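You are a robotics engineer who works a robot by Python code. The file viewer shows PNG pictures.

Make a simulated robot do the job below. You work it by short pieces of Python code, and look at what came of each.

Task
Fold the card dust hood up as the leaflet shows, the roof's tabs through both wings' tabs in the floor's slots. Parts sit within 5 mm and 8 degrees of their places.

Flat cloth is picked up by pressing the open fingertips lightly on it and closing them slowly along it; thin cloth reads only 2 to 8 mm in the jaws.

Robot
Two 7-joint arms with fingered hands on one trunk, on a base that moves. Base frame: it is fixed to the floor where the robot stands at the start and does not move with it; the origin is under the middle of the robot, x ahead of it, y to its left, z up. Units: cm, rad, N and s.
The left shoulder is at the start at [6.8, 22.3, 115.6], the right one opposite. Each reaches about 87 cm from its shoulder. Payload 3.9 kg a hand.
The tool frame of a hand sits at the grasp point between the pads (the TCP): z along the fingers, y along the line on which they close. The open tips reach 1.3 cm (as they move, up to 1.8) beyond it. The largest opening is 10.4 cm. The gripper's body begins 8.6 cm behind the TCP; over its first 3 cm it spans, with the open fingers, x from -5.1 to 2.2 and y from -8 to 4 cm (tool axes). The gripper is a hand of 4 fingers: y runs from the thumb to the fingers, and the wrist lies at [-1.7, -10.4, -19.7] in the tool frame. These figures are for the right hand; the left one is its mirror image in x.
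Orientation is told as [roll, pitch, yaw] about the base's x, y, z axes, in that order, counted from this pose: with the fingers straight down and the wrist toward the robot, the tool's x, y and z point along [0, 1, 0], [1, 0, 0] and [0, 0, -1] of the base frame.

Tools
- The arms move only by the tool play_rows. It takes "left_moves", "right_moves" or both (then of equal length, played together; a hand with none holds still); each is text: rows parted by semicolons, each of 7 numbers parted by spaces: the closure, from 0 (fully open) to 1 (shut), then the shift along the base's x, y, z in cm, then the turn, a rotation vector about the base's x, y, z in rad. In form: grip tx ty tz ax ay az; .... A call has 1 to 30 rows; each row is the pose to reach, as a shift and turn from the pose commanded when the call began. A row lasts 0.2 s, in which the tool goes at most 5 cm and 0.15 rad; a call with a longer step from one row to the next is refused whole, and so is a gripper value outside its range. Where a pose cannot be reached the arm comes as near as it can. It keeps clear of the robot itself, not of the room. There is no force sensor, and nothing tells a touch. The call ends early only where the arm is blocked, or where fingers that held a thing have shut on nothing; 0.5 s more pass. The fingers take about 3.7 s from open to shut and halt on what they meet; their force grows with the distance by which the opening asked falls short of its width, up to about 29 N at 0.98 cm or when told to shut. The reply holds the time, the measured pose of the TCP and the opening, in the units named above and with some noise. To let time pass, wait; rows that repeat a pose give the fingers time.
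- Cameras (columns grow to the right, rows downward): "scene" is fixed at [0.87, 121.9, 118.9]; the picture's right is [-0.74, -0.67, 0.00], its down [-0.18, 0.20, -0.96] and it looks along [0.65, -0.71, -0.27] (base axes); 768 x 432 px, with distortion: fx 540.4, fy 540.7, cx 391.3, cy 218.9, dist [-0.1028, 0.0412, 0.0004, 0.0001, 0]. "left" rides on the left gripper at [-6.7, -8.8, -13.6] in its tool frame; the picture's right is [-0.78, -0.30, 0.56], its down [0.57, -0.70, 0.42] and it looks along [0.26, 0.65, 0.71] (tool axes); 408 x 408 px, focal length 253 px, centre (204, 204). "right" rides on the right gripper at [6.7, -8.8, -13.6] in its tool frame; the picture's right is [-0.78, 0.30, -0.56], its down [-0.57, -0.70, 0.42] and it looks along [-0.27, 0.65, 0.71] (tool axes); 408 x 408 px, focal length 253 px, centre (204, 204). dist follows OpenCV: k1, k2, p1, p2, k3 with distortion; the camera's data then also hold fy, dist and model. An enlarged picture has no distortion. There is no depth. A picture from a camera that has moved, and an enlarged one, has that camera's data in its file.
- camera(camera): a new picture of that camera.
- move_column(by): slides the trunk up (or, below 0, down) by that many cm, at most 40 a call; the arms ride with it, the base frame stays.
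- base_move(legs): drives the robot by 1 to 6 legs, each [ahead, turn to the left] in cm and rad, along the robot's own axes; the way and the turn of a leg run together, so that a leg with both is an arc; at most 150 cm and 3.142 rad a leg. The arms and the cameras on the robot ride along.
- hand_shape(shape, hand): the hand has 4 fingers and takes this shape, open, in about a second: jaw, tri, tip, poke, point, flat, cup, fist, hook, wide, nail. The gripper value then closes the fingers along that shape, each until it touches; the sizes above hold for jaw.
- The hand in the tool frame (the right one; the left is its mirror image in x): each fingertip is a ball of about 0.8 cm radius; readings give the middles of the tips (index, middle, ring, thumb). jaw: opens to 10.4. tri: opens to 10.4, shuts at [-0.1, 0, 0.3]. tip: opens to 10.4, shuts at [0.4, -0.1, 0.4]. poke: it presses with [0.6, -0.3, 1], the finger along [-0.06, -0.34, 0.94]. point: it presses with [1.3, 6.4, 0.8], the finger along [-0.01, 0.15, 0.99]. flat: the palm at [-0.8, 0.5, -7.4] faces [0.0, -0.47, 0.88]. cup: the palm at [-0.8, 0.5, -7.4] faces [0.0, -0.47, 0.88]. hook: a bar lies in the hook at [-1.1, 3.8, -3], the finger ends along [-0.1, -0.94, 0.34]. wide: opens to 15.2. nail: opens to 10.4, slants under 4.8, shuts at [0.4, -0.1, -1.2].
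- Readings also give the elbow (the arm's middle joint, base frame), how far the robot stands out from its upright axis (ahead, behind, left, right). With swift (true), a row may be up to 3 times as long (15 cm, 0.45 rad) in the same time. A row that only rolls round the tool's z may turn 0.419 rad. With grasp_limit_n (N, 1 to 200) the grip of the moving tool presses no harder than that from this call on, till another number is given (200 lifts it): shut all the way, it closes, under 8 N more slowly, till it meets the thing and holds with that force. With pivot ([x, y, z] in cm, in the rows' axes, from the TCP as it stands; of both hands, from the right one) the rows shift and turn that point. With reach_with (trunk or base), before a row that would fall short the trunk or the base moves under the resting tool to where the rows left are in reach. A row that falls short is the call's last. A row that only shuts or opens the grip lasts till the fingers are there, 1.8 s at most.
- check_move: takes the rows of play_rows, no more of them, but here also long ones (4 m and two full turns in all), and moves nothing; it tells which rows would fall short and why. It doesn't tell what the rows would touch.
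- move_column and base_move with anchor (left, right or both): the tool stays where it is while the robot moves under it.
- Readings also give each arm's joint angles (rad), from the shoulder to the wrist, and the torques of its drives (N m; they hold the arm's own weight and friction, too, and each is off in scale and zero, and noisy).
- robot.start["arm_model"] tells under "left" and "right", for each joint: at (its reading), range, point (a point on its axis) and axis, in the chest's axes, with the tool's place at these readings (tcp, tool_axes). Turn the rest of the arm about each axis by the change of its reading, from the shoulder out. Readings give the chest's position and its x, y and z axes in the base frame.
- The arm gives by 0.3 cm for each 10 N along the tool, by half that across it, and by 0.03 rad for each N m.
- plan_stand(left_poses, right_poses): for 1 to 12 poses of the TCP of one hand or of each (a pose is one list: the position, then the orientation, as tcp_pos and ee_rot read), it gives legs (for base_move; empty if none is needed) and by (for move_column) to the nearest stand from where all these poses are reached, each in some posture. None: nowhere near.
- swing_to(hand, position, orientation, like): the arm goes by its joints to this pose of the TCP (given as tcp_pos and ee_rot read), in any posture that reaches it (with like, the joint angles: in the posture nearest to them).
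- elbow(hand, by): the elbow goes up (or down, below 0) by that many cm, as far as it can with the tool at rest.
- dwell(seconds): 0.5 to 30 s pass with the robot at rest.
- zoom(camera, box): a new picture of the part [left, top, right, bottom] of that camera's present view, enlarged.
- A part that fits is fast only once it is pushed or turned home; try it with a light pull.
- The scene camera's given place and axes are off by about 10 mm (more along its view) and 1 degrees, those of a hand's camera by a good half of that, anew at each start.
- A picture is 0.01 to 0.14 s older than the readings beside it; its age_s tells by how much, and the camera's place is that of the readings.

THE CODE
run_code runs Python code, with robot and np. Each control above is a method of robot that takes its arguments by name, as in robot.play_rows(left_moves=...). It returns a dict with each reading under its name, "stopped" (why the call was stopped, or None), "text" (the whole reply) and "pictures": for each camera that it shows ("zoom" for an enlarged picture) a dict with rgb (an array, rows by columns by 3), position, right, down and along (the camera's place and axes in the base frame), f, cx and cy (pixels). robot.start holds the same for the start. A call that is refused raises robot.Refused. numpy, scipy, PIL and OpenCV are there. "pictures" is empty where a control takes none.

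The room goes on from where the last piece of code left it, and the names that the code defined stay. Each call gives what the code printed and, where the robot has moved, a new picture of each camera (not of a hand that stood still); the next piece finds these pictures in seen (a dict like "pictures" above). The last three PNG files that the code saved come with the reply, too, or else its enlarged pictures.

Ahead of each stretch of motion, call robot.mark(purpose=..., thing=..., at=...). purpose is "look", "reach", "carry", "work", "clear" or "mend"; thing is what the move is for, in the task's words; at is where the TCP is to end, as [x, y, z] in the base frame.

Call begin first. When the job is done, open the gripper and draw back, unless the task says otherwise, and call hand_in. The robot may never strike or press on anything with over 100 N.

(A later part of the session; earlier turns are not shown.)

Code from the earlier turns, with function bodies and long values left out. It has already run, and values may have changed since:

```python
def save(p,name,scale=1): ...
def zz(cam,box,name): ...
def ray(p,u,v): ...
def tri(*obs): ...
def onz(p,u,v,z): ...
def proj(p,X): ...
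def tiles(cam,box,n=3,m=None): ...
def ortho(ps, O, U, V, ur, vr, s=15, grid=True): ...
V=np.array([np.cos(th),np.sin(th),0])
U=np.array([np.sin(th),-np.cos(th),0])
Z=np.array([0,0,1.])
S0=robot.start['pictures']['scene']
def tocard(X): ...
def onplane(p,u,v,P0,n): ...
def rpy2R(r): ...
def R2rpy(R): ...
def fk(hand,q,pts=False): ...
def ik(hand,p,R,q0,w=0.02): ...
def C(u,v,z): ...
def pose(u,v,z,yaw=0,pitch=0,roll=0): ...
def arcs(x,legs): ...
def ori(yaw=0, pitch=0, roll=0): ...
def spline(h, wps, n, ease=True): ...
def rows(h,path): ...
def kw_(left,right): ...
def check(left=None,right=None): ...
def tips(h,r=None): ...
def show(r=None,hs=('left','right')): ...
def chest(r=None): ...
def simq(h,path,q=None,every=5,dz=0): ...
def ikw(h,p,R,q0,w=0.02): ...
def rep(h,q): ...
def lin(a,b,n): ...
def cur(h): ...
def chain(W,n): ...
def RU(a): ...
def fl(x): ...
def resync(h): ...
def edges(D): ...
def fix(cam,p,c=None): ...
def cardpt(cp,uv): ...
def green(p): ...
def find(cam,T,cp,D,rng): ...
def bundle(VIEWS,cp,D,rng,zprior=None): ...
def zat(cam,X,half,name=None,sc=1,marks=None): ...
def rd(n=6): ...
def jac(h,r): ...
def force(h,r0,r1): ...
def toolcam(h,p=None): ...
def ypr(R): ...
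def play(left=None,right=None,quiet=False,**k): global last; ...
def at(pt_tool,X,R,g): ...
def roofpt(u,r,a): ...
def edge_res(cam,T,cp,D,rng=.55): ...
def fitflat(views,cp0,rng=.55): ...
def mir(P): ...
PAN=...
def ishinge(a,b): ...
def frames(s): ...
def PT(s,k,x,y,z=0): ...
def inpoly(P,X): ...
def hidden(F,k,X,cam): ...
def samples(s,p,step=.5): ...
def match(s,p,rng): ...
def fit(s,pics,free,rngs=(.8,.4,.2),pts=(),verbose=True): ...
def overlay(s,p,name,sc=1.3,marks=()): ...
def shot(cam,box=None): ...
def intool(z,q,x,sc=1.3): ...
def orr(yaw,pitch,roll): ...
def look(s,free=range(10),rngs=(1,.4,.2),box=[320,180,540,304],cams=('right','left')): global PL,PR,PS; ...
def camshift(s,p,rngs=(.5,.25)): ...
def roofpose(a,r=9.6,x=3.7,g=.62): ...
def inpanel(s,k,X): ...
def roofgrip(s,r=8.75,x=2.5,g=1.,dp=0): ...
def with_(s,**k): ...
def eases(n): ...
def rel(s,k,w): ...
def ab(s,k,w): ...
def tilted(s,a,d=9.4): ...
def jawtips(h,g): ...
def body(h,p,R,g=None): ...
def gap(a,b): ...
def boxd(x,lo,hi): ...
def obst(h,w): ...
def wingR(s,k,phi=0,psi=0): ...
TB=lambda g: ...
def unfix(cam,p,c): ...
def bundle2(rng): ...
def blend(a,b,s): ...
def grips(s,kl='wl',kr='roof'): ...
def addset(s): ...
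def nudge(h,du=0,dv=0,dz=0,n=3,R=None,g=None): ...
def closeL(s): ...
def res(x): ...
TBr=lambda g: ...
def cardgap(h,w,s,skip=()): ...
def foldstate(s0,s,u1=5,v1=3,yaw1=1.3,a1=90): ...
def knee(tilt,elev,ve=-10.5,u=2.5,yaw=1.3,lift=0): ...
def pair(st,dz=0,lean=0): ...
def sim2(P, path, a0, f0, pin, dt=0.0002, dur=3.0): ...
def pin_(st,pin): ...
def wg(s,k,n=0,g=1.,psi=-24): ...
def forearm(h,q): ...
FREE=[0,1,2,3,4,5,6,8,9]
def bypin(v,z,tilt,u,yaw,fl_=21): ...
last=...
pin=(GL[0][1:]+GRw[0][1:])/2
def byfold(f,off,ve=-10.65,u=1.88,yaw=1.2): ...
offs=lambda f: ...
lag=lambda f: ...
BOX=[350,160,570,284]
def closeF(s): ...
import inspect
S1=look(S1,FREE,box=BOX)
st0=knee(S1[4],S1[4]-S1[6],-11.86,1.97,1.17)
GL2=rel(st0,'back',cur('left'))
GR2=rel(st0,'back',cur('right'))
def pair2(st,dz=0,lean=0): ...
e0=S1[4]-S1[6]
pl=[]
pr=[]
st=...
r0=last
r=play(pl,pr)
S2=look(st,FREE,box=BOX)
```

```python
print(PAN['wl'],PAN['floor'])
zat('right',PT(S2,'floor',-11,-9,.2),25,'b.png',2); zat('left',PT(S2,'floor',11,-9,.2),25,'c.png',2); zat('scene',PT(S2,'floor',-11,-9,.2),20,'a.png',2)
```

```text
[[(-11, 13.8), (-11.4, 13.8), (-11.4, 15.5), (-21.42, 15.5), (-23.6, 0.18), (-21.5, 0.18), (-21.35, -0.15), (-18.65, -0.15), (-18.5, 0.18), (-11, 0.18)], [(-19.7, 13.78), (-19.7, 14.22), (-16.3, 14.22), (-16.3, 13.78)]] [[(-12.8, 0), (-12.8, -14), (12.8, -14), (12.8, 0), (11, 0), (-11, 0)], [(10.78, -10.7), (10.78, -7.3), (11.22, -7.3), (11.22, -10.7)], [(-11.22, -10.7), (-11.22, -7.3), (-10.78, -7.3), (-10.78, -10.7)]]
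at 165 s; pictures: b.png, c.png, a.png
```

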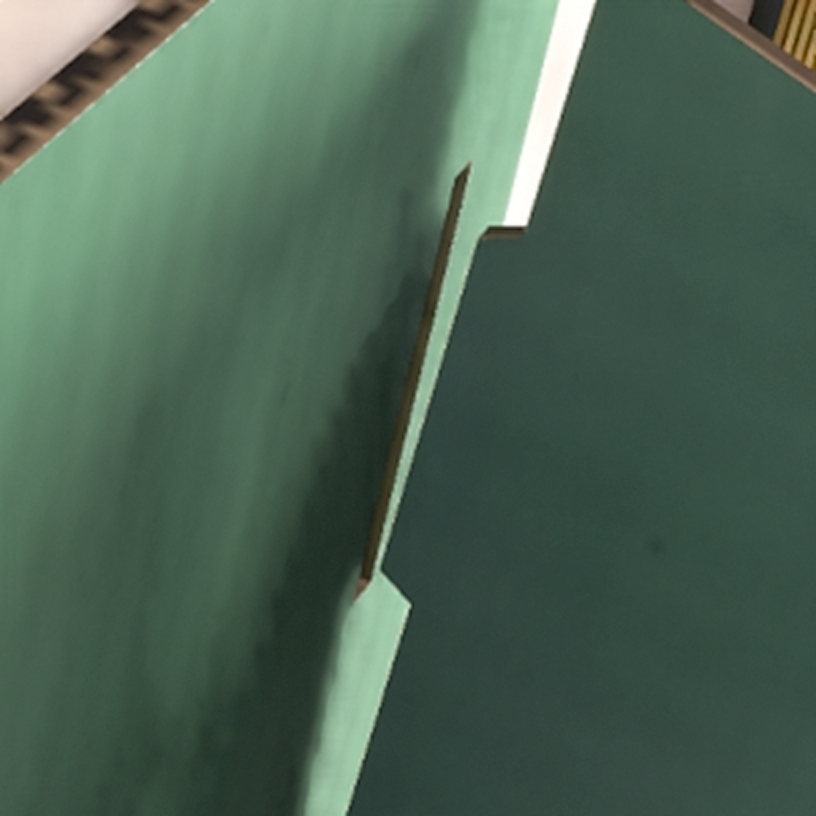

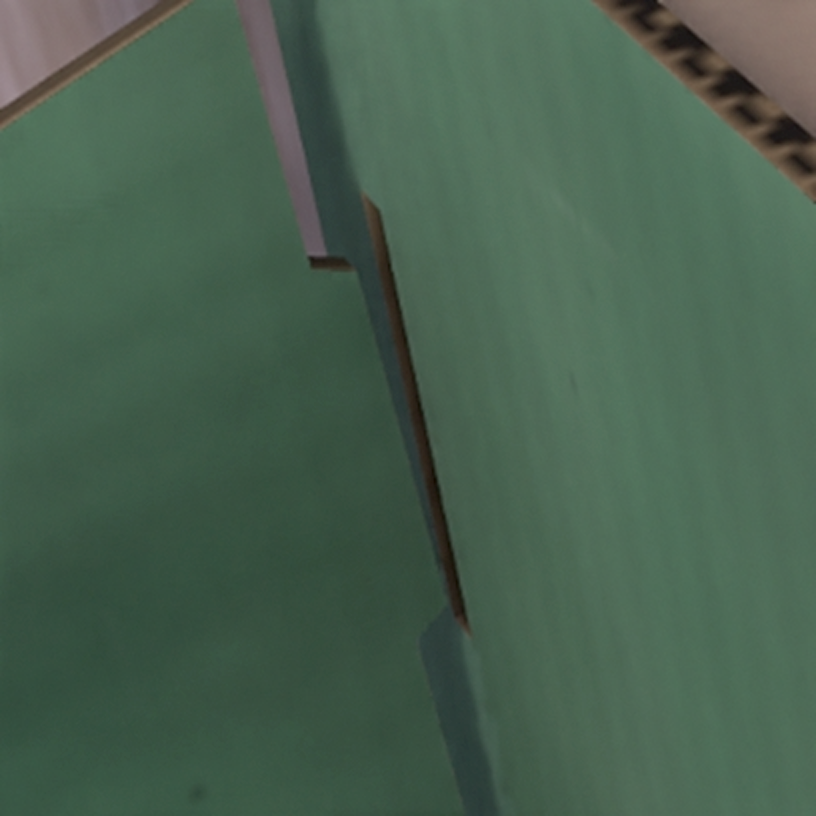

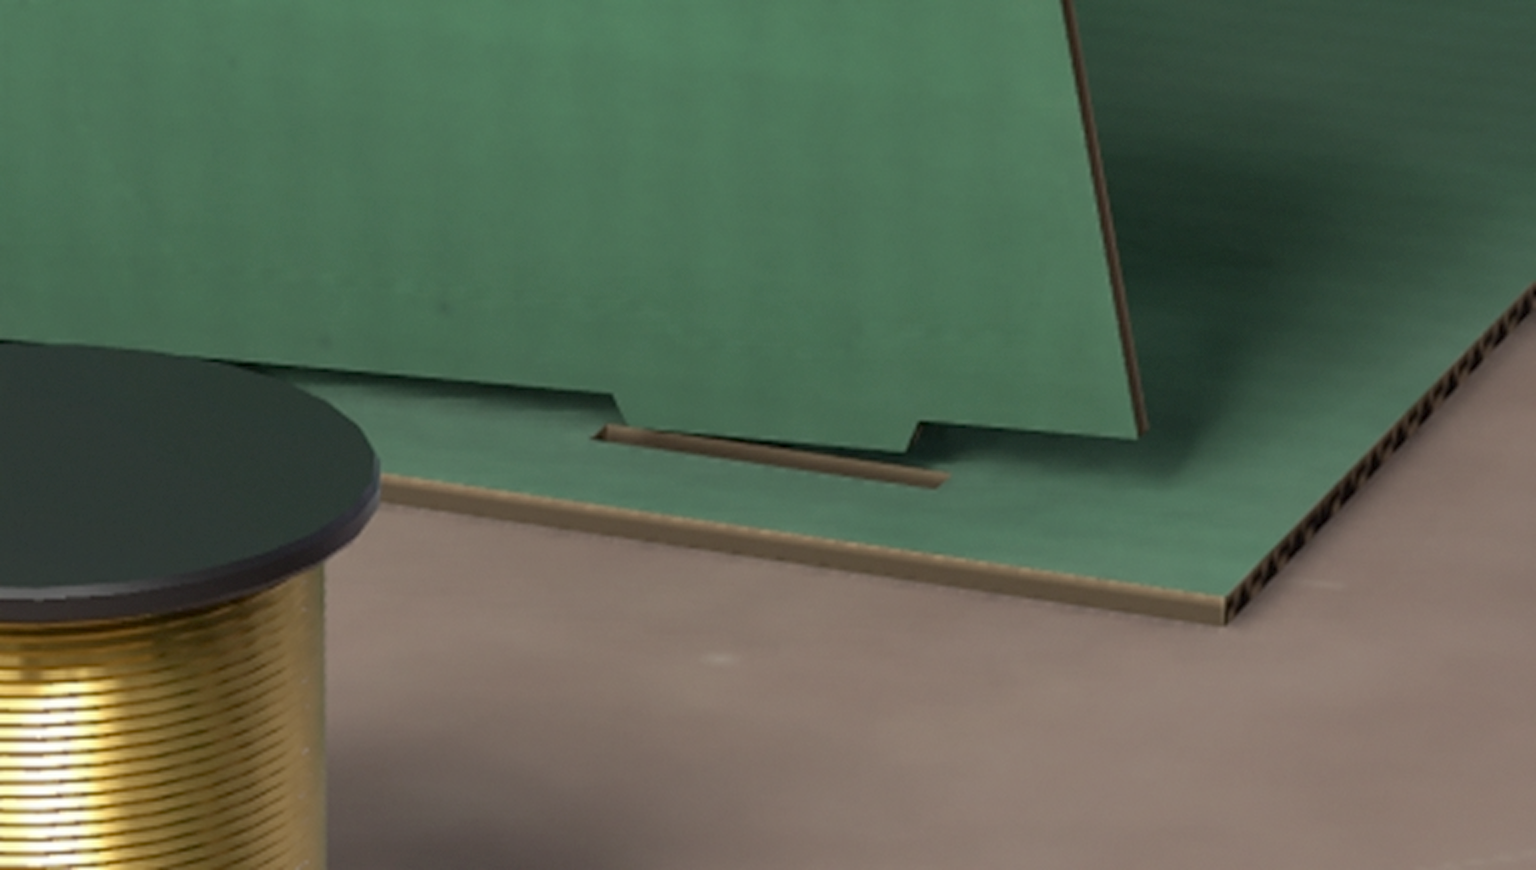

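```python
pl=[];pr=[]
for s_,dz in zip([.25,.55,.85,1,1],[0,0,-.08,-.25,-.45]):
    f=86.8+3.2*s_; st=knee(f,0,-11.86-.15*s_,1.97,1.17); a,b=pair2(st,dz); b=(b[0]+.06*U,b[1],1.); pl.append(a); pr.append(b)
    print(tocard(a[0]),tocard(b[0]))
robot.mark(purpose='work',thing="wings' tabs into the floor's slots",at=fl(pr[-1][0]))
r0=last
r=play(pl,pr)
S3=look(st,FREE,box=BOX); print(np.round(S3,2)); grips(S3,kr='wr'); print(force('left',r0,r),force('right',r0,r))
closeF(S3)
```

```text
[-8.72 -6.63  8.66] [13.36 -6.08  8.68]
[-8.72 -6.81  8.51] [13.36 -6.26  8.54]
[-8.72 -7.    8.29] [13.37 -6.45  8.32]
[-8.72 -7.09  8.04] [13.37 -6.54  8.07]
[-8.72 -7.09  7.84] [13.37 -6.54  7.87]
t 166.1 stopped None chest z 145.51
left tcp [-8.62 -7.03  8.39] cmd [-8.72 -7.09  7.84] ypr [-88.84   0.23  72.71] rot err [ 0.08  0.26 -0.15] w 0.05 g 1.0
   tips [[-0.68, 0.42, 0.3], [1.11, 0.5, 0.32], [2.95, 0.44, 0.01], [0.12, -0.96, 0.21]] index [-8.21 -6.94  7.65] thumb [-9.58 -6.82  8.45]
   q [0.597, 0.787, -2.059, 1.377, -1.499, -1.14, 1.321] tau [3.89, 2.88, -0.56, 2.3, 0.13, 1.73, 0.62] elbow [-35.63 -21.68  45.31]
right tcp [13.25 -6.74  8.41] cmd [13.37 -6.54  7.87] ypr [ 91.82  -0.52 -73.68] rot err [ 0.65 -0.58  0.5 ] w 0.38 g 1.0
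   tips [[0.68, 0.84, 0.16], [-1.05, 0.76, 0.25], [-3.0, 0.95, 0.03], [0.0, -0.49, 0.13]] index [12.41 -6.8   7.72] thumb [13.74 -6.6   8.37]
   q [0.653, 0.712, -2.1, 1.339, -1.506, -1.122, 1.34] tau [4.13, 2.82, -0.62, 2.12, 0.6, 1.99, 0.47] elbow [ 41.51 -21.66  45.06]
left by camera [-8.61 -7.08  8.47] [-88.89   0.31  72.82]
right by camera [13.33 -6.6   8.46] [ 91.84  -0.42 -73.65]
state [ 1.99  1.95  0.12  1.32 90.14  0.04 90.15 90.   89.67 90.28] {'floor': (195, 0.027), 'roof': (30, 0.012), 'wl': (86, 0.088), 'wr': (73, 0.015)}
[ 1.99  1.95  0.12  1.32 90.14  0.04 90.15 90.   89.67 90.28]
left [array([-19.67,   7.62,   0.66]), array([-19.12,   9.33,   0.74]), array([-18.87,  11.17,   0.69]), array([-19.52,   8.42,  -0.72])] cmd tcp [-19.77   7.74   0.14] y axis [ 0. -0.  1.]
right [array([19.84,  7.68,  0.66]), array([19.26,  9.31,  0.58]), array([18.92, 11.24,  0.76]), array([19.65,  8.33, -0.67])] cmd tcp [19.73  7.79 -0.22] y axis [0.01 0.01 1.  ]
[-1.32  1.79  9.94] [1.99 0.23 8.98]
at 166 s; pictures: scene, right, left, a.png, b.png, c.png
```

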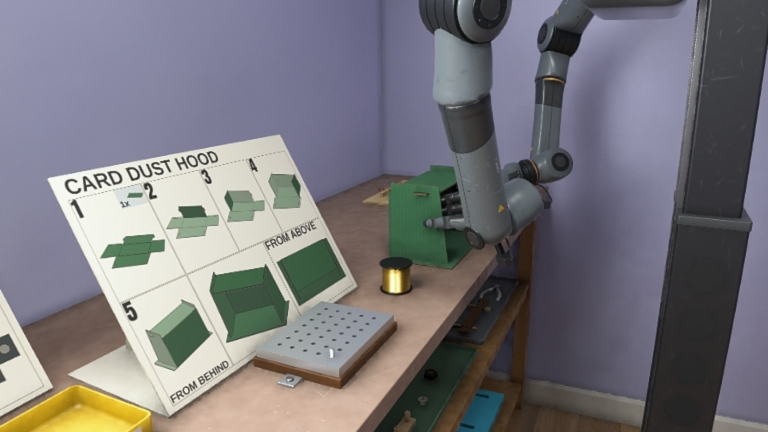

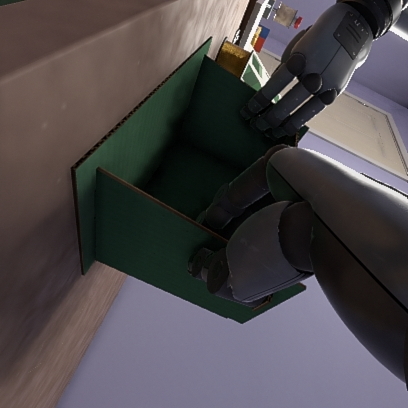

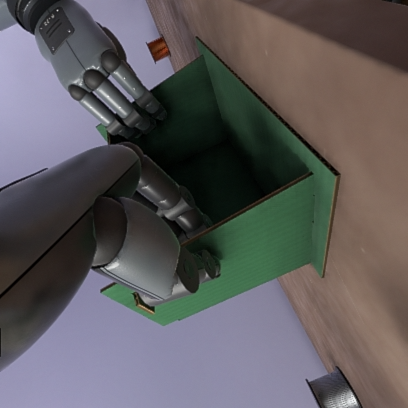

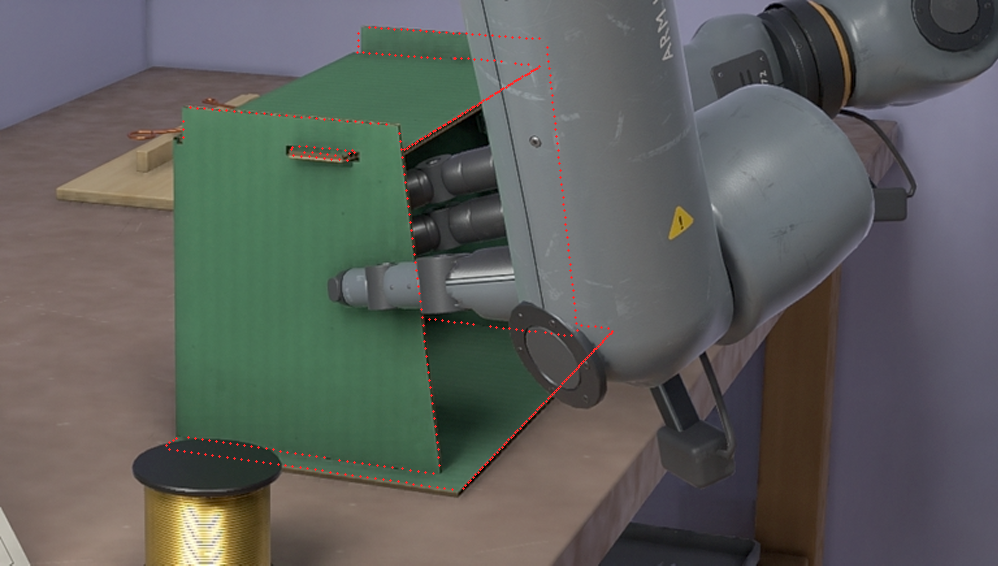

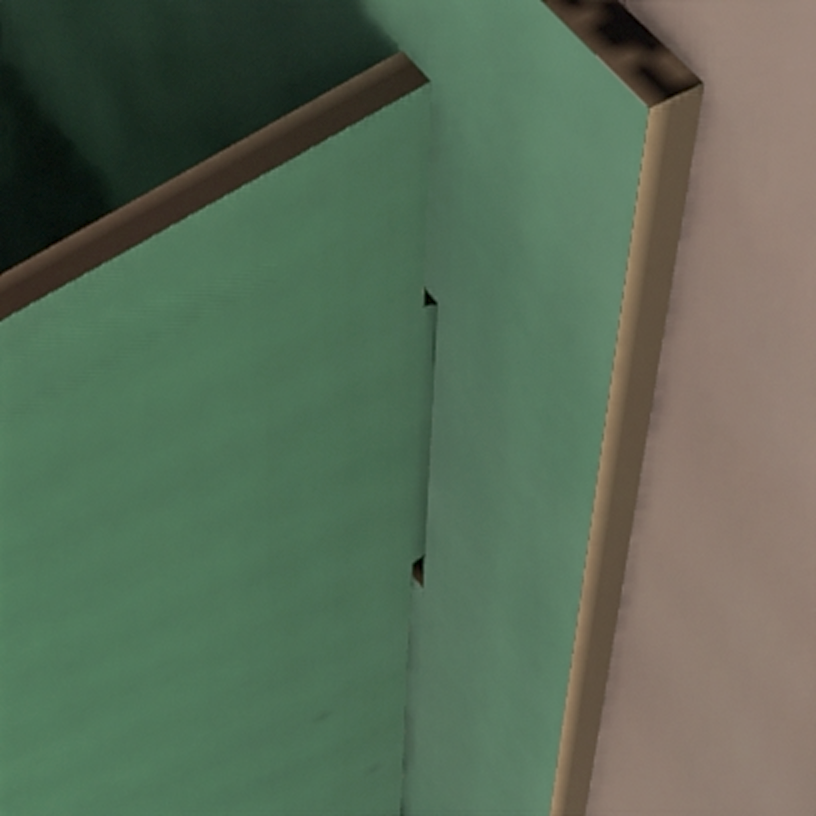

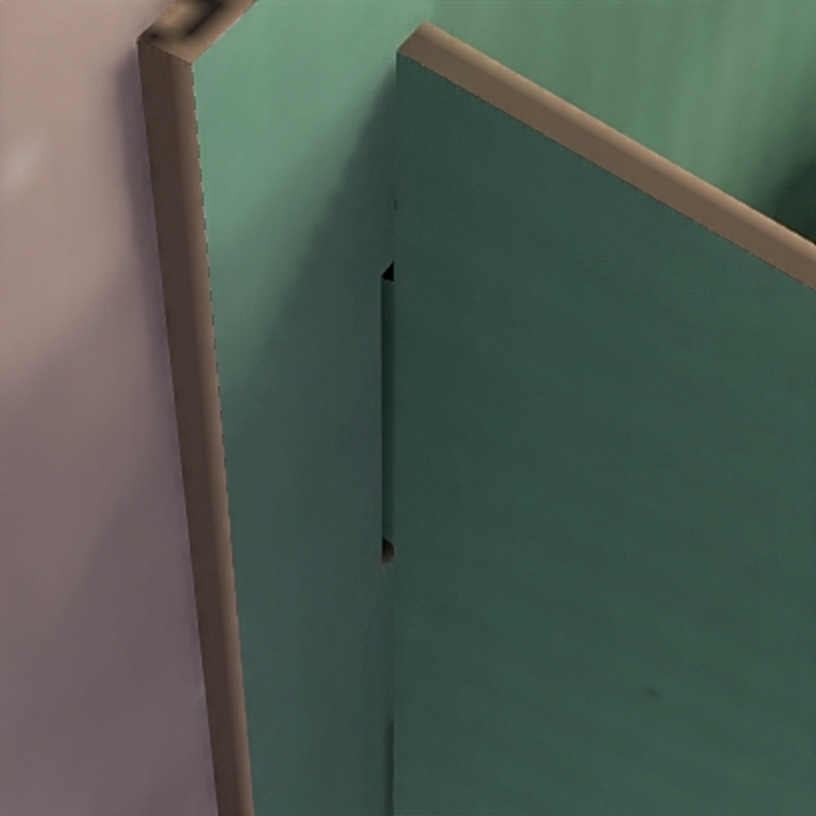

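```python
pl=nudge('left',0,0,1.05,3); pr=nudge('right',0,0,1.05,3)
robot.mark(purpose='work',thing="light pull on the wings' tabs in the floor's slots",at=fl(pr[-1][0]))
r0=last
r=play(pl,pr)
S4=look(with_(S3,z=.55),FREE,box=BOX); print(np.round(S4,2)); grips(S4,kr='wr'); print(force('left',r0,r),force('right',r0,r))
closeF(S4)
```

```text
t 167.1 stopped None chest z 145.45
left tcp [-8.7  -7.15  8.99] cmd [-8.72 -7.09  8.89] ypr [-88.89   0.57  72.19] rot err [ 0.25  0.86 -0.2 ] w 0.05 g 1.0
   tips [[-0.68, 0.42, 0.3], [1.11, 0.5, 0.32], [2.95, 0.44, 0.01], [-0.02, -0.79, 0.22]] index [-8.28 -7.06  8.25] thumb [-9.49 -6.96  8.91]
   q [0.607, 0.812, -2.059, 1.419, -1.496, -1.127, 1.306] tau [7.85, 5.89, 2.78, 2.27, -0.03, -1.31, 0.1] elbow [-36.44 -21.81  45.98]
right tcp [13.26 -6.69  9.12] cmd [13.37 -6.54  8.92] ypr [ 91.87  -0.34 -73.17] rot err [ 0.33 -0.14  0.56] w 0.42 g 1.0
   tips [[0.68, 0.84, 0.16], [-1.16, 0.92, 0.3], [-3.0, 0.95, 0.03], [0.1, -0.54, 0.09]] index [12.42 -6.76  8.43] thumb [13.8  -6.62  8.99]
   q [0.665, 0.737, -2.098, 1.382, -1.499, -1.11, 1.319] tau [7.58, 4.92, 2.12, 2.95, 0.26, -1.17, -0.02] elbow [ 42.18 -21.18  45.36]
left by camera [-8.73 -7.03  8.95] [-88.99   0.54  72.09]
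right by camera [13.38 -6.64  9.01] [ 91.96  -0.21 -73.06]
state [ 2.01  2.09  0.65  1.3  90.69 -0.08 89.96 90.   89.44 90.63] {'floor': (201, 0.032), 'roof': (27, 0.015), 'wl': (88, 0.084), 'wr': (75, 0.01)}
[ 2.01  2.09  0.65  1.3  90.69 -0.08 89.96 90.   89.44 90.63]
left [array([-19.7 ,   7.68,   0.57]), array([-19.11,   9.37,   0.67]), array([-18.82,  11.21,   0.62]), array([-19.57,   8.34,  -0.63])] cmd tcp [-19.83   8.36   0.17] y axis [ 0.   -0.01  1.  ]
right [array([19.95,  7.76,  0.56]), array([19.27,  9.47,  0.65]), array([18.97, 11.31,  0.68]), array([19.81,  8.33, -0.82])] cmd tcp [19.78  8.36 -0.27] y axis [0.02 0.01 1.  ]
[  5.58  -1.3  -13.99] [ -5.86   0.6  -15.34]
at 167 s; pictures: scene, right, left, a.png, b.png, c.png
```

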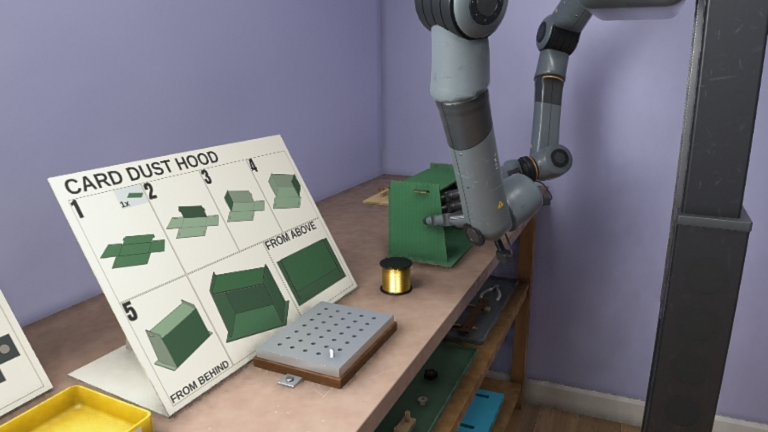

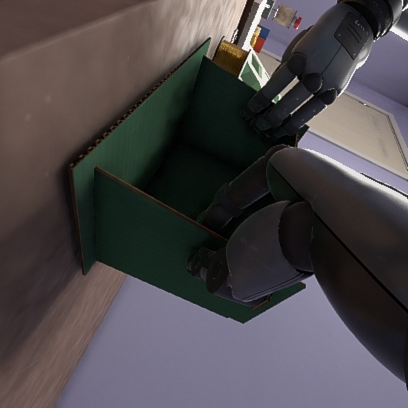

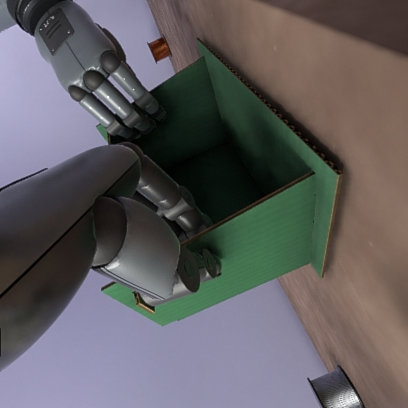

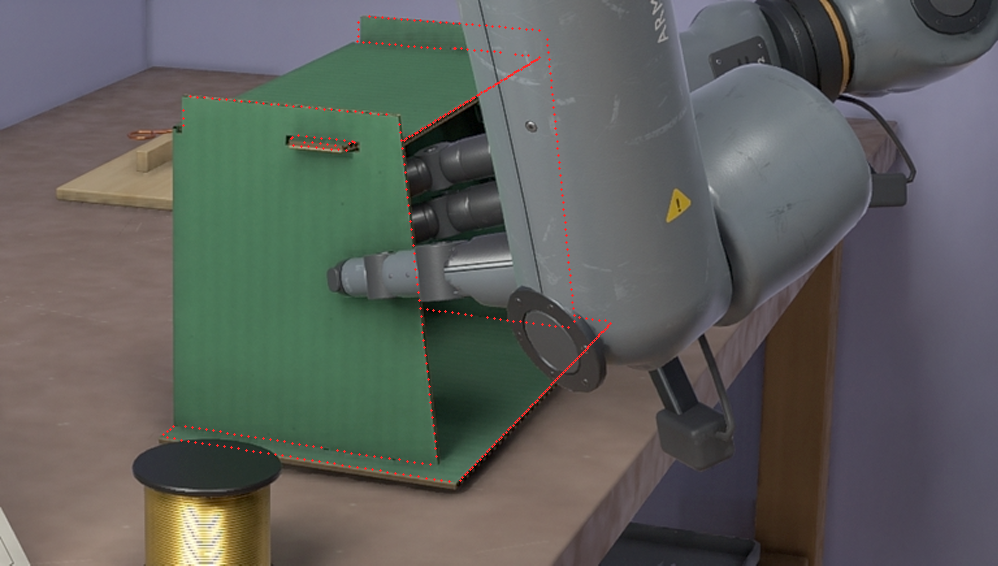

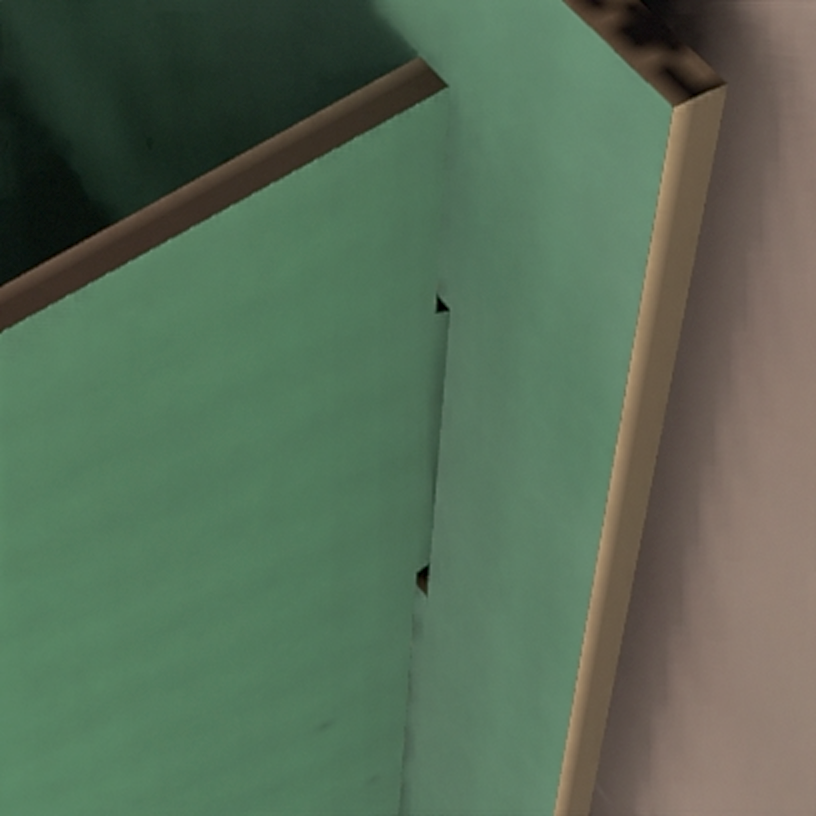

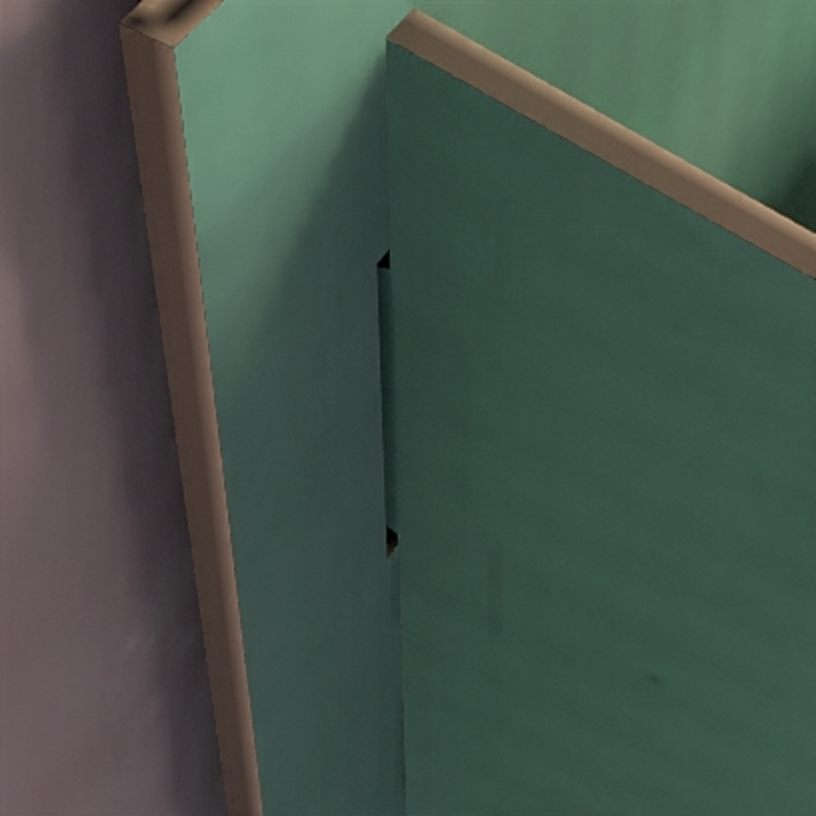

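```python
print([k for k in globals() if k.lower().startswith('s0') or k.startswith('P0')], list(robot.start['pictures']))
try: print(S0)
except Exception as e: print(e)
GL3=rel(S4,'back',cur('left')); GR3=rel(S4,'back',cur('right'))
tgt=S4.copy(); tgt[0]=0; tgt[1]=.4; tgt[3]=0.; tgt[4]=90.1; tgt[2]=-.05
pl=[];pr=[]
for a_,b_ in zip([.2,.55,.88,1,1],[0,0,.15,.6,1]):
    st=S4+(tgt-S4)*a_; st[2]=S4[2]+(tgt[2]-S4[2])*b_
    a=ab(st,'back',GL3); b=ab(st,'back',GR3); a=(a[0]-.1*a_*U,a[1],1.); b=(b[0]+.15*a_*U,b[1],1.); pl.append(a); pr.append(b)
    print(tocard(a[0]),tocard(b[0]),obst('left',a),obst('right',b))
check(pl,pr)
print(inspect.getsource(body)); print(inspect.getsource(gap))
for g in (.8,.7,.6,.5,0):
  for d in (0,3,6,9,12):
    a=(pl[-1][0]-d*V,pl[-1][1],g); b=(pr[-1][0]-d*V,pr[-1][1],g); print(g,d,cardgap('left',a,tgt),cardgap('right',b,tgt),gap(a,b),obst('left',a))
```

```text
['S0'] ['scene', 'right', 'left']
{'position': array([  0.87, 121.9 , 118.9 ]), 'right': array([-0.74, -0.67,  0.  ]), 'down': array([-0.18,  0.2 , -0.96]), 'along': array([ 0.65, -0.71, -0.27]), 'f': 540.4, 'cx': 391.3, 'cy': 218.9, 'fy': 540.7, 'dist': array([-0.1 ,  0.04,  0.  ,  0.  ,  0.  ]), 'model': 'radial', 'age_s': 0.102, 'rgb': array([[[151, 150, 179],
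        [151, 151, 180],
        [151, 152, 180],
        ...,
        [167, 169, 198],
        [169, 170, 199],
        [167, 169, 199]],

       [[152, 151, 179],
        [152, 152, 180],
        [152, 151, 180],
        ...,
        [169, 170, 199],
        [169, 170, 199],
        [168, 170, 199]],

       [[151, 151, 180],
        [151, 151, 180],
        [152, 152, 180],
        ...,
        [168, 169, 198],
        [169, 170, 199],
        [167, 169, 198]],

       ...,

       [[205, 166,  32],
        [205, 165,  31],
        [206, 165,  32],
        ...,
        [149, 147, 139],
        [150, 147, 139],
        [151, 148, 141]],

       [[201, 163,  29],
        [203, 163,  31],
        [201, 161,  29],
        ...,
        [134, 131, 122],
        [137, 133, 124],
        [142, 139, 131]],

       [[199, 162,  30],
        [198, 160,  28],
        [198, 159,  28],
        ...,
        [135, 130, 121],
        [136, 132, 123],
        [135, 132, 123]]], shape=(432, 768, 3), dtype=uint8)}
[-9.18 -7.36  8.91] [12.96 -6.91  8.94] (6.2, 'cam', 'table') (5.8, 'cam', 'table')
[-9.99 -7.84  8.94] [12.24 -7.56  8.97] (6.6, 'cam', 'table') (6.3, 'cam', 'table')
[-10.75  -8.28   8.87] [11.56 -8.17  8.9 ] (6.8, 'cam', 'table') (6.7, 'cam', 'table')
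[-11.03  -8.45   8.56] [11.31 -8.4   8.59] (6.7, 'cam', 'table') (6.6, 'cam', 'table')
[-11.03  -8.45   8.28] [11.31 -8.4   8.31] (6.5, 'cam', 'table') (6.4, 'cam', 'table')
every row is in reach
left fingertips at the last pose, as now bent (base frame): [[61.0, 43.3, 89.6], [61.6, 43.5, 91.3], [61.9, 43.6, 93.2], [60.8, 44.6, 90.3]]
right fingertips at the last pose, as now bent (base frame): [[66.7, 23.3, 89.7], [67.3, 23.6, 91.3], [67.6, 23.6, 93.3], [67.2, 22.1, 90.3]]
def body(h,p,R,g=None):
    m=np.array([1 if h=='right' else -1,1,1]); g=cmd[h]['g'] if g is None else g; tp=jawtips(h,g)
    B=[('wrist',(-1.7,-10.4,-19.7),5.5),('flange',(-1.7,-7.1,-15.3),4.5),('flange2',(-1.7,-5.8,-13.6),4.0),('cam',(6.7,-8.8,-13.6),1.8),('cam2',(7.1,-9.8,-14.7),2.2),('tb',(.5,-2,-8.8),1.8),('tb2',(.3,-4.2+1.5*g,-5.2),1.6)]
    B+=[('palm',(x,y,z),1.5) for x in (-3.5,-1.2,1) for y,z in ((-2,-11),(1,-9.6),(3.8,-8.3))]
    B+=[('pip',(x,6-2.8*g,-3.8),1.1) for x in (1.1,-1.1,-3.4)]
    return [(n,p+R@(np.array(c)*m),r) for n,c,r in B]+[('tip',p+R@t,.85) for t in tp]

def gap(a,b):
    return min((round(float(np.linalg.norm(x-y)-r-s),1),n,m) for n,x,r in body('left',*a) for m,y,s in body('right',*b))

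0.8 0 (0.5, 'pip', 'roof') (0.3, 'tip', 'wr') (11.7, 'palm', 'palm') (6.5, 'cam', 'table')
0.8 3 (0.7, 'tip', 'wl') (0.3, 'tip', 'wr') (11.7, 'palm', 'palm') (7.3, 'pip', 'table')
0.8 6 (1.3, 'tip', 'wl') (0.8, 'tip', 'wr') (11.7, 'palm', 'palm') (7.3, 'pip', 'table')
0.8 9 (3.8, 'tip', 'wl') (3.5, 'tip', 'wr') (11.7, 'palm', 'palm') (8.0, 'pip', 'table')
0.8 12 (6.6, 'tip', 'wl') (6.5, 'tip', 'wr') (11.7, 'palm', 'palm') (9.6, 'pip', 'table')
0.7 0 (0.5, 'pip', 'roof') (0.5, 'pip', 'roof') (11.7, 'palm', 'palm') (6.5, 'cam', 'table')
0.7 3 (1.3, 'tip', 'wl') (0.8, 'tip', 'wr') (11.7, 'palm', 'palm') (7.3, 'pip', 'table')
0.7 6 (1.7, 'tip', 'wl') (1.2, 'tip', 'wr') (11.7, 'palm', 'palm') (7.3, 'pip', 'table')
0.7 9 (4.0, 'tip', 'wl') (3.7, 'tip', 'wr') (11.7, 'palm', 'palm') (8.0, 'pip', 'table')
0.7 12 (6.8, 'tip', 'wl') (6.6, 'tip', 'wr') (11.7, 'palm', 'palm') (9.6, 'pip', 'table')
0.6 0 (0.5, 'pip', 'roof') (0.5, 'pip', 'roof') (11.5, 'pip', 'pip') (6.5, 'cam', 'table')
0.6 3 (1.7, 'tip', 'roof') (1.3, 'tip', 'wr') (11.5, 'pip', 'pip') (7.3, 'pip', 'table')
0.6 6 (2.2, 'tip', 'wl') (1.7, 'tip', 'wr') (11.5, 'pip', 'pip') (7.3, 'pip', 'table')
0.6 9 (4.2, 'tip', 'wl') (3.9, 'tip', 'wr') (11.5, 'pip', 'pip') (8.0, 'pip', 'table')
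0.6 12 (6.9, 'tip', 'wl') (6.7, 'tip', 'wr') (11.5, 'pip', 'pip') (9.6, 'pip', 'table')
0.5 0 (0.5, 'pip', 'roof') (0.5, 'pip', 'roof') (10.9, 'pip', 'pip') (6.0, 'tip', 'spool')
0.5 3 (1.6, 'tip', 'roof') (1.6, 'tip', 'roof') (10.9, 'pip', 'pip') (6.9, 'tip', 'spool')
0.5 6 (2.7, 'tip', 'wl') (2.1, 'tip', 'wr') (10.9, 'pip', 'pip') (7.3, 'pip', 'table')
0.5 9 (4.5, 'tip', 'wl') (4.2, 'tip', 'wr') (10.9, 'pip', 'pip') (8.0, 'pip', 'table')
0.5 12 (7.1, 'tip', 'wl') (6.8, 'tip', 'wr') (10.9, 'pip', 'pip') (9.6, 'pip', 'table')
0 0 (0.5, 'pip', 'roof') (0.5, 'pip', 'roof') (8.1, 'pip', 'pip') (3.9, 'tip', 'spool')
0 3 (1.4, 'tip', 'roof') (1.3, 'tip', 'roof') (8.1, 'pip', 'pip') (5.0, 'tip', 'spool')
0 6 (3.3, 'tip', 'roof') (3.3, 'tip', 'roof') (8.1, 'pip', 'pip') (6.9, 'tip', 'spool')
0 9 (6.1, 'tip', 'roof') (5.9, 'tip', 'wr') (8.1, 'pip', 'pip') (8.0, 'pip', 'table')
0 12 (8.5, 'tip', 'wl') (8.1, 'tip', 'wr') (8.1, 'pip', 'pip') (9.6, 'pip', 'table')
at 167 s; pictures: scene
```

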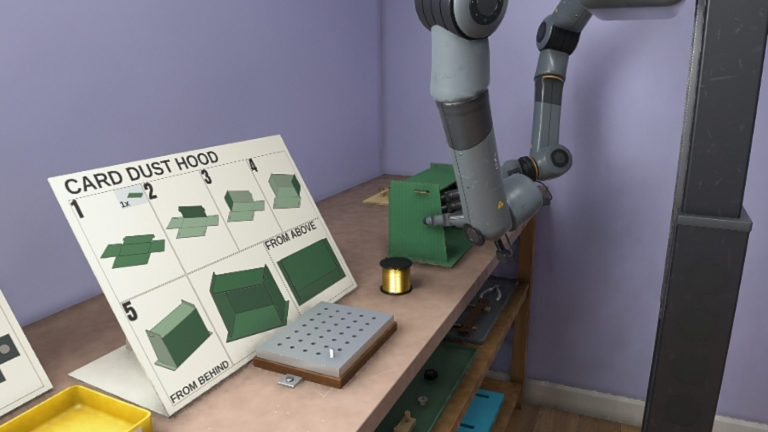

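```python
import cv2
from PIL import Image
P=shot('scene',[320,190,560,325])
H,W=P['rgb'].shape[:2]
K=np.array([[S0['f'],0,S0['cx']],[0,S0['fy'],S0['cy']],[0,0,1]]); Kn=np.array([[P['f'],0,P['cx']],[0,P.get('fy',P['f']),P['cy']],[0,0,1]])
mx,my=cv2.initUndistortRectifyMap(K,np.array(S0['dist']),None,Kn,(W,H),cv2.CV_32FC1)
P0=dict(P); P0['rgb']=cv2.remap(robot.start['pictures']['scene']['rgb'],mx,my,cv2.INTER_CUBIC)
overlay(np.array([0,.4,.14,0,0,0,0,0,0,0.]),P0,'a.png')
```

```text
at 167 s; pictures: a.png
```

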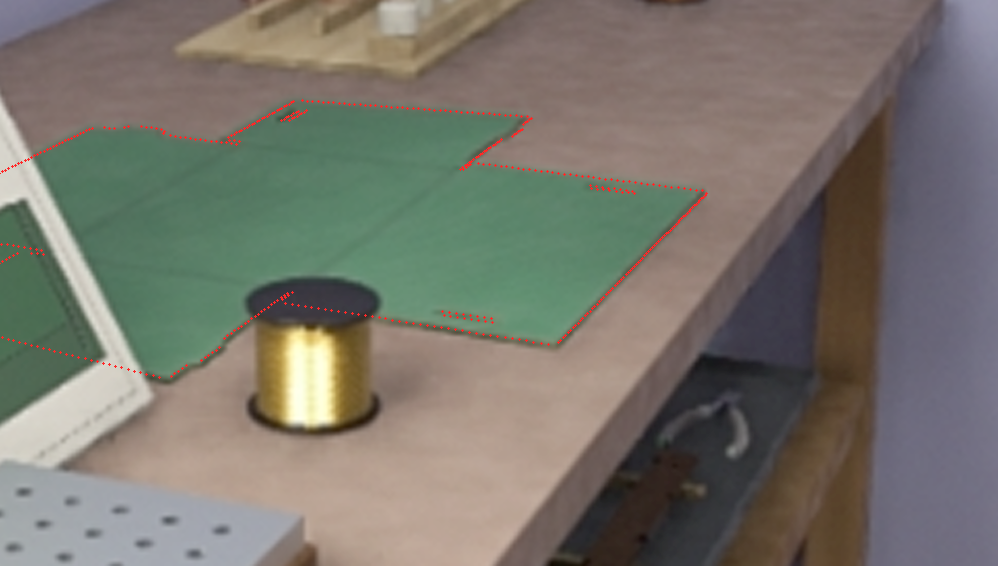

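```python
for p_ in (pl,pr): p_[-1]=(p_[-1][0]-.12*Z,p_[-1][1],1.)
robot.mark(purpose='carry',thing='card dust hood',at=fl(pr[-1][0]))
r=play(pl,pr)
S5=look(with_(tgt,z=.13),FREE,box=BOX); print(np.round(S5,2)); grips(S5,kr='wr')
closeF(S5)
```

```text
t 168.4 stopped None chest z 145.44
left tcp [-10.94  -8.64   8.44] cmd [-11.03  -8.45   8.16] ypr [-90.04   0.29  72.19] rot err [ 0.16  0.21 -0.05] w 0.05 g 1.0
   tips [[-0.68, 0.42, 0.3], [1.11, 0.5, 0.32], [2.95, 0.44, 0.01], [-0.02, -0.79, 0.22]] index [-10.53  -8.56   7.7 ] thumb [-11.73  -8.43   8.36]
   q [0.593, 0.841, -2.086, 1.398, -1.555, -1.157, 1.361] tau [5.85, 7.01, 0.75, 1.05, 0.47, -0.06, 0.3] elbow [-37.26 -22.51  46.24]
right tcp [11.23 -8.68  8.41] cmd [11.31 -8.4   8.19] ypr [ 90.5   -0.29 -72.94] rot err [ 0.37 -0.51  0.49] w 0.4 g 1.0
   tips [[0.79, 0.83, 0.21], [-1.16, 0.92, 0.3], [-3.0, 0.95, 0.03], [0.1, -0.54, 0.09]] index [10.4  -8.72  7.6 ] thumb [11.77 -8.62  8.29]
   q [0.607, 0.688, -2.073, 1.375, -1.47, -1.127, 1.251] tau [5.44, 5.75, 0.92, 1.55, 0.79, 0.0, 0.17] elbow [ 41.08 -22.64  44.02]
left by camera [-11.03  -8.62   8.53] [-89.93   0.23  72.22]
right by camera [11.26 -8.58  8.49] [ 90.64  -0.31 -73.02]
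state [-0.02  0.31  0.12 -0.25 90.24  0.11 90.06 90.   89.96 89.6 ] {'floor': (200, 0.031), 'roof': (29, 0.02), 'wl': (84, 0.108), 'wr': (72, 0.024)}
[-0.02  0.31  0.12 -0.25 90.24  0.11 90.06 90.   89.96 89.6 ]
left [array([-19.87,   7.69,   0.44]), array([-19.3 ,   9.38,   0.52]), array([-19.02,  11.23,   0.46]), array([-19.75,   8.34,  -0.77])] cmd tcp [-19.77   8.06   0.02] y axis [ 0.01 -0.    1.  ]
right [array([19.85,  7.62,  0.59]), array([19.19,  9.45,  0.68]), array([18.9 , 11.29,  0.7 ]), array([19.75,  8.31, -0.78])] cmd tcp [19.62  8.13 -0.29] y axis [0.01 0.   1.  ]
at 168 s; pictures: scene, right, left, a.png, b.png, c.png
```

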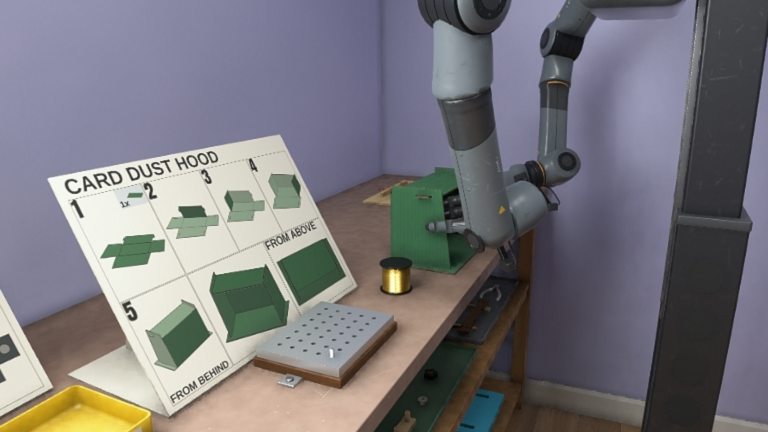

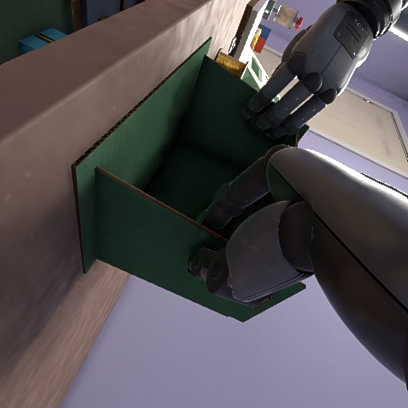

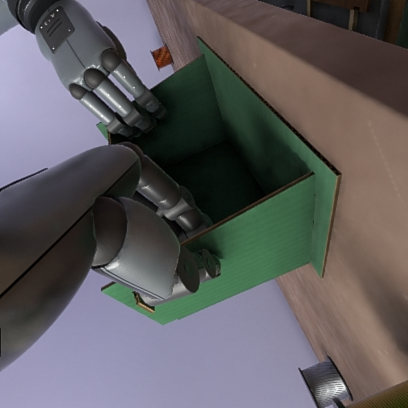

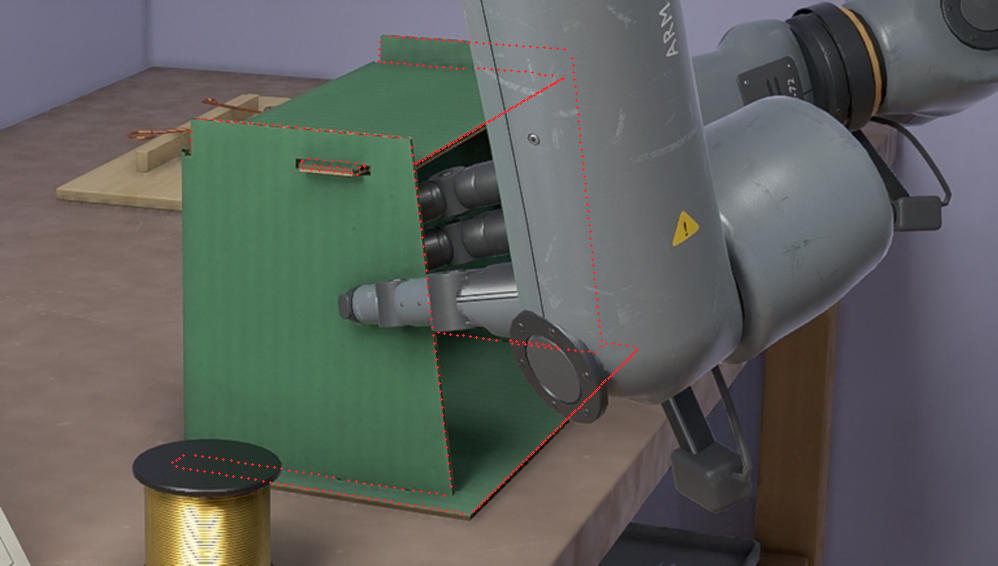

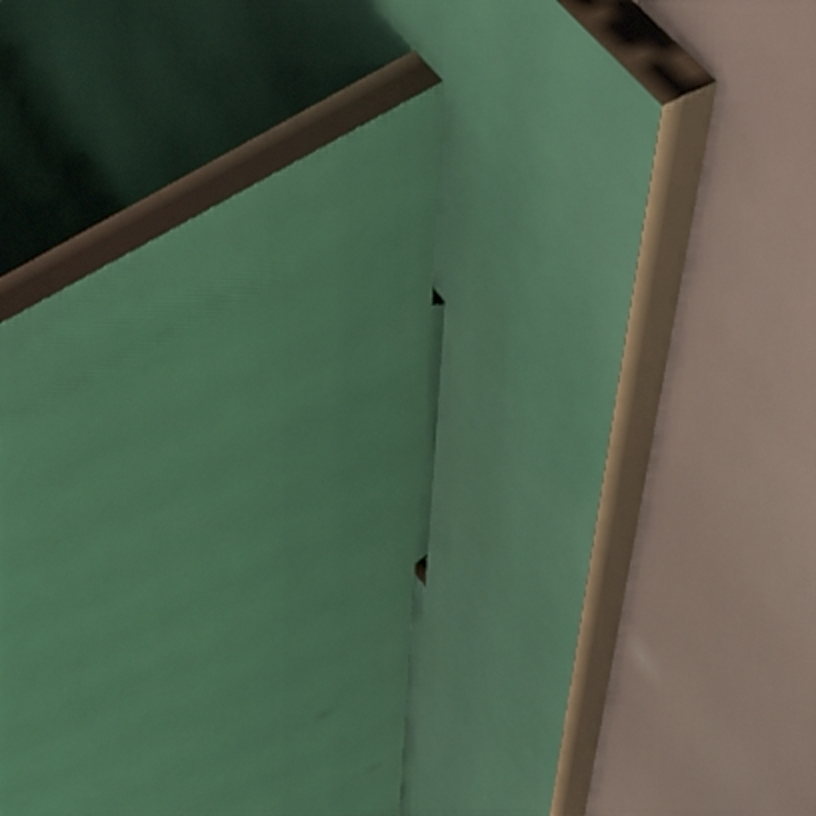

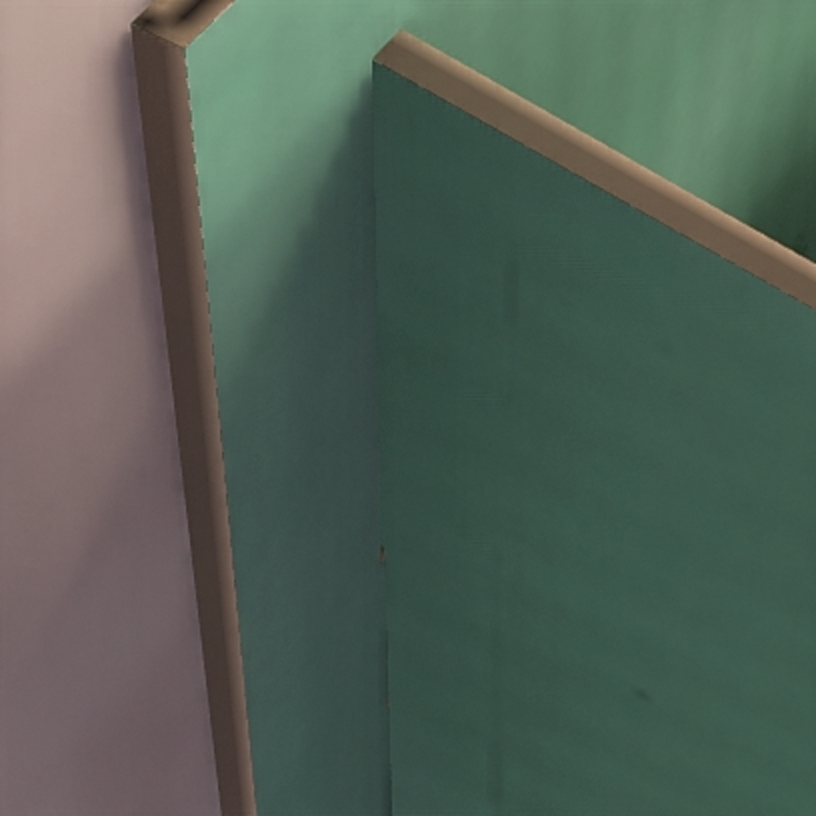

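```python
pl=[];pr=[]
for h,p_,sg in (('left',pl,1),('right',pr,-1)):
    p,R,g=cur(h); p=p+sg*.12*U
    p_+= [(p,R,1.),(p,R,.62)]
    for d,dz,du,g in [(1,0,0,.57),(3,.1,0,.52),(5.8,.5,0,.46),(8.8,1.5,.4,.4),(11.3,3.5,1.2,.35),(13,6,2.2,.29),(13.8,8.3,3,.24),(14,9.5,3.4,.18)]:
        p_.append((p-d*V+dz*Z-sg*du*U,R,g))
for a,b in zip(pl,pr): print(cardgap('left',a,S5),cardgap('right',b,S5),gap(a,b),obst('left',a),obst('right',b))
check(pl,pr)
```

```text
(-0.3, 'tip', 'wl') (-0.5, 'tip', 'wr') (11.5, 'palm', 'palm') (6.4, 'cam', 'table') (6.3, 'cam', 'table')
(0.7, 'pip', 'roof') (0.6, 'pip', 'roof') (11.4, 'pip', 'pip') (6.4, 'cam', 'table') (6.3, 'cam', 'table')
(1.4, 'pip', 'roof') (1.3, 'pip', 'roof') (11.1, 'pip', 'pip') (6.6, 'tip', 'spool') (7.1, 'cam', 'table')
(1.8, 'tip', 'roof') (1.7, 'tip', 'roof') (10.8, 'pip', 'pip') (7.1, 'tip', 'spool') (7.3, 'pip', 'table')
(2.8, 'tip', 'wl') (2.5, 'tip', 'wr') (10.5, 'pip', 'pip') (7.7, 'pip', 'table') (7.7, 'pip', 'table')
(4.4, 'tip', 'wl') (4.1, 'tip', 'wr') (10.9, 'pip', 'pip') (9.2, 'pip', 'table') (9.3, 'pip', 'table')
(6.2, 'tip', 'wl') (6.0, 'tip', 'wr') (12.3, 'pip', 'pip') (12.1, 'pip', 'table') (12.1, 'pip', 'table')
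(7.8, 'tip', 'wl') (7.6, 'tip', 'wr') (13.9, 'pip', 'pip') (14.9, 'tip', 'spool') (15.1, 'pip', 'table')
(8.7, 'tip', 'wl') (8.5, 'tip', 'wr') (15.2, 'pip', 'pip') (16.6, 'tip', 'spool') (17.5, 'pip', 'table')
(9.2, 'tip', 'wl') (9.0, 'tip', 'wr') (15.7, 'pip', 'pip') (17.4, 'tip', 'spool') (18.7, 'pip', 'table')
every row is in reach
left fingertips at the last pose, as now bent (base frame): [[46.7, 42.5, 99.0], [47.2, 42.7, 100.7], [47.5, 42.8, 102.6], [46.4, 43.8, 99.7]]
right fingertips at the last pose, as now bent (base frame): [[54.2, 16.2, 98.9], [54.8, 16.5, 100.7], [55.1, 16.5, 102.6], [54.7, 15.0, 99.6]]
at 168 s; pictures: scene
```

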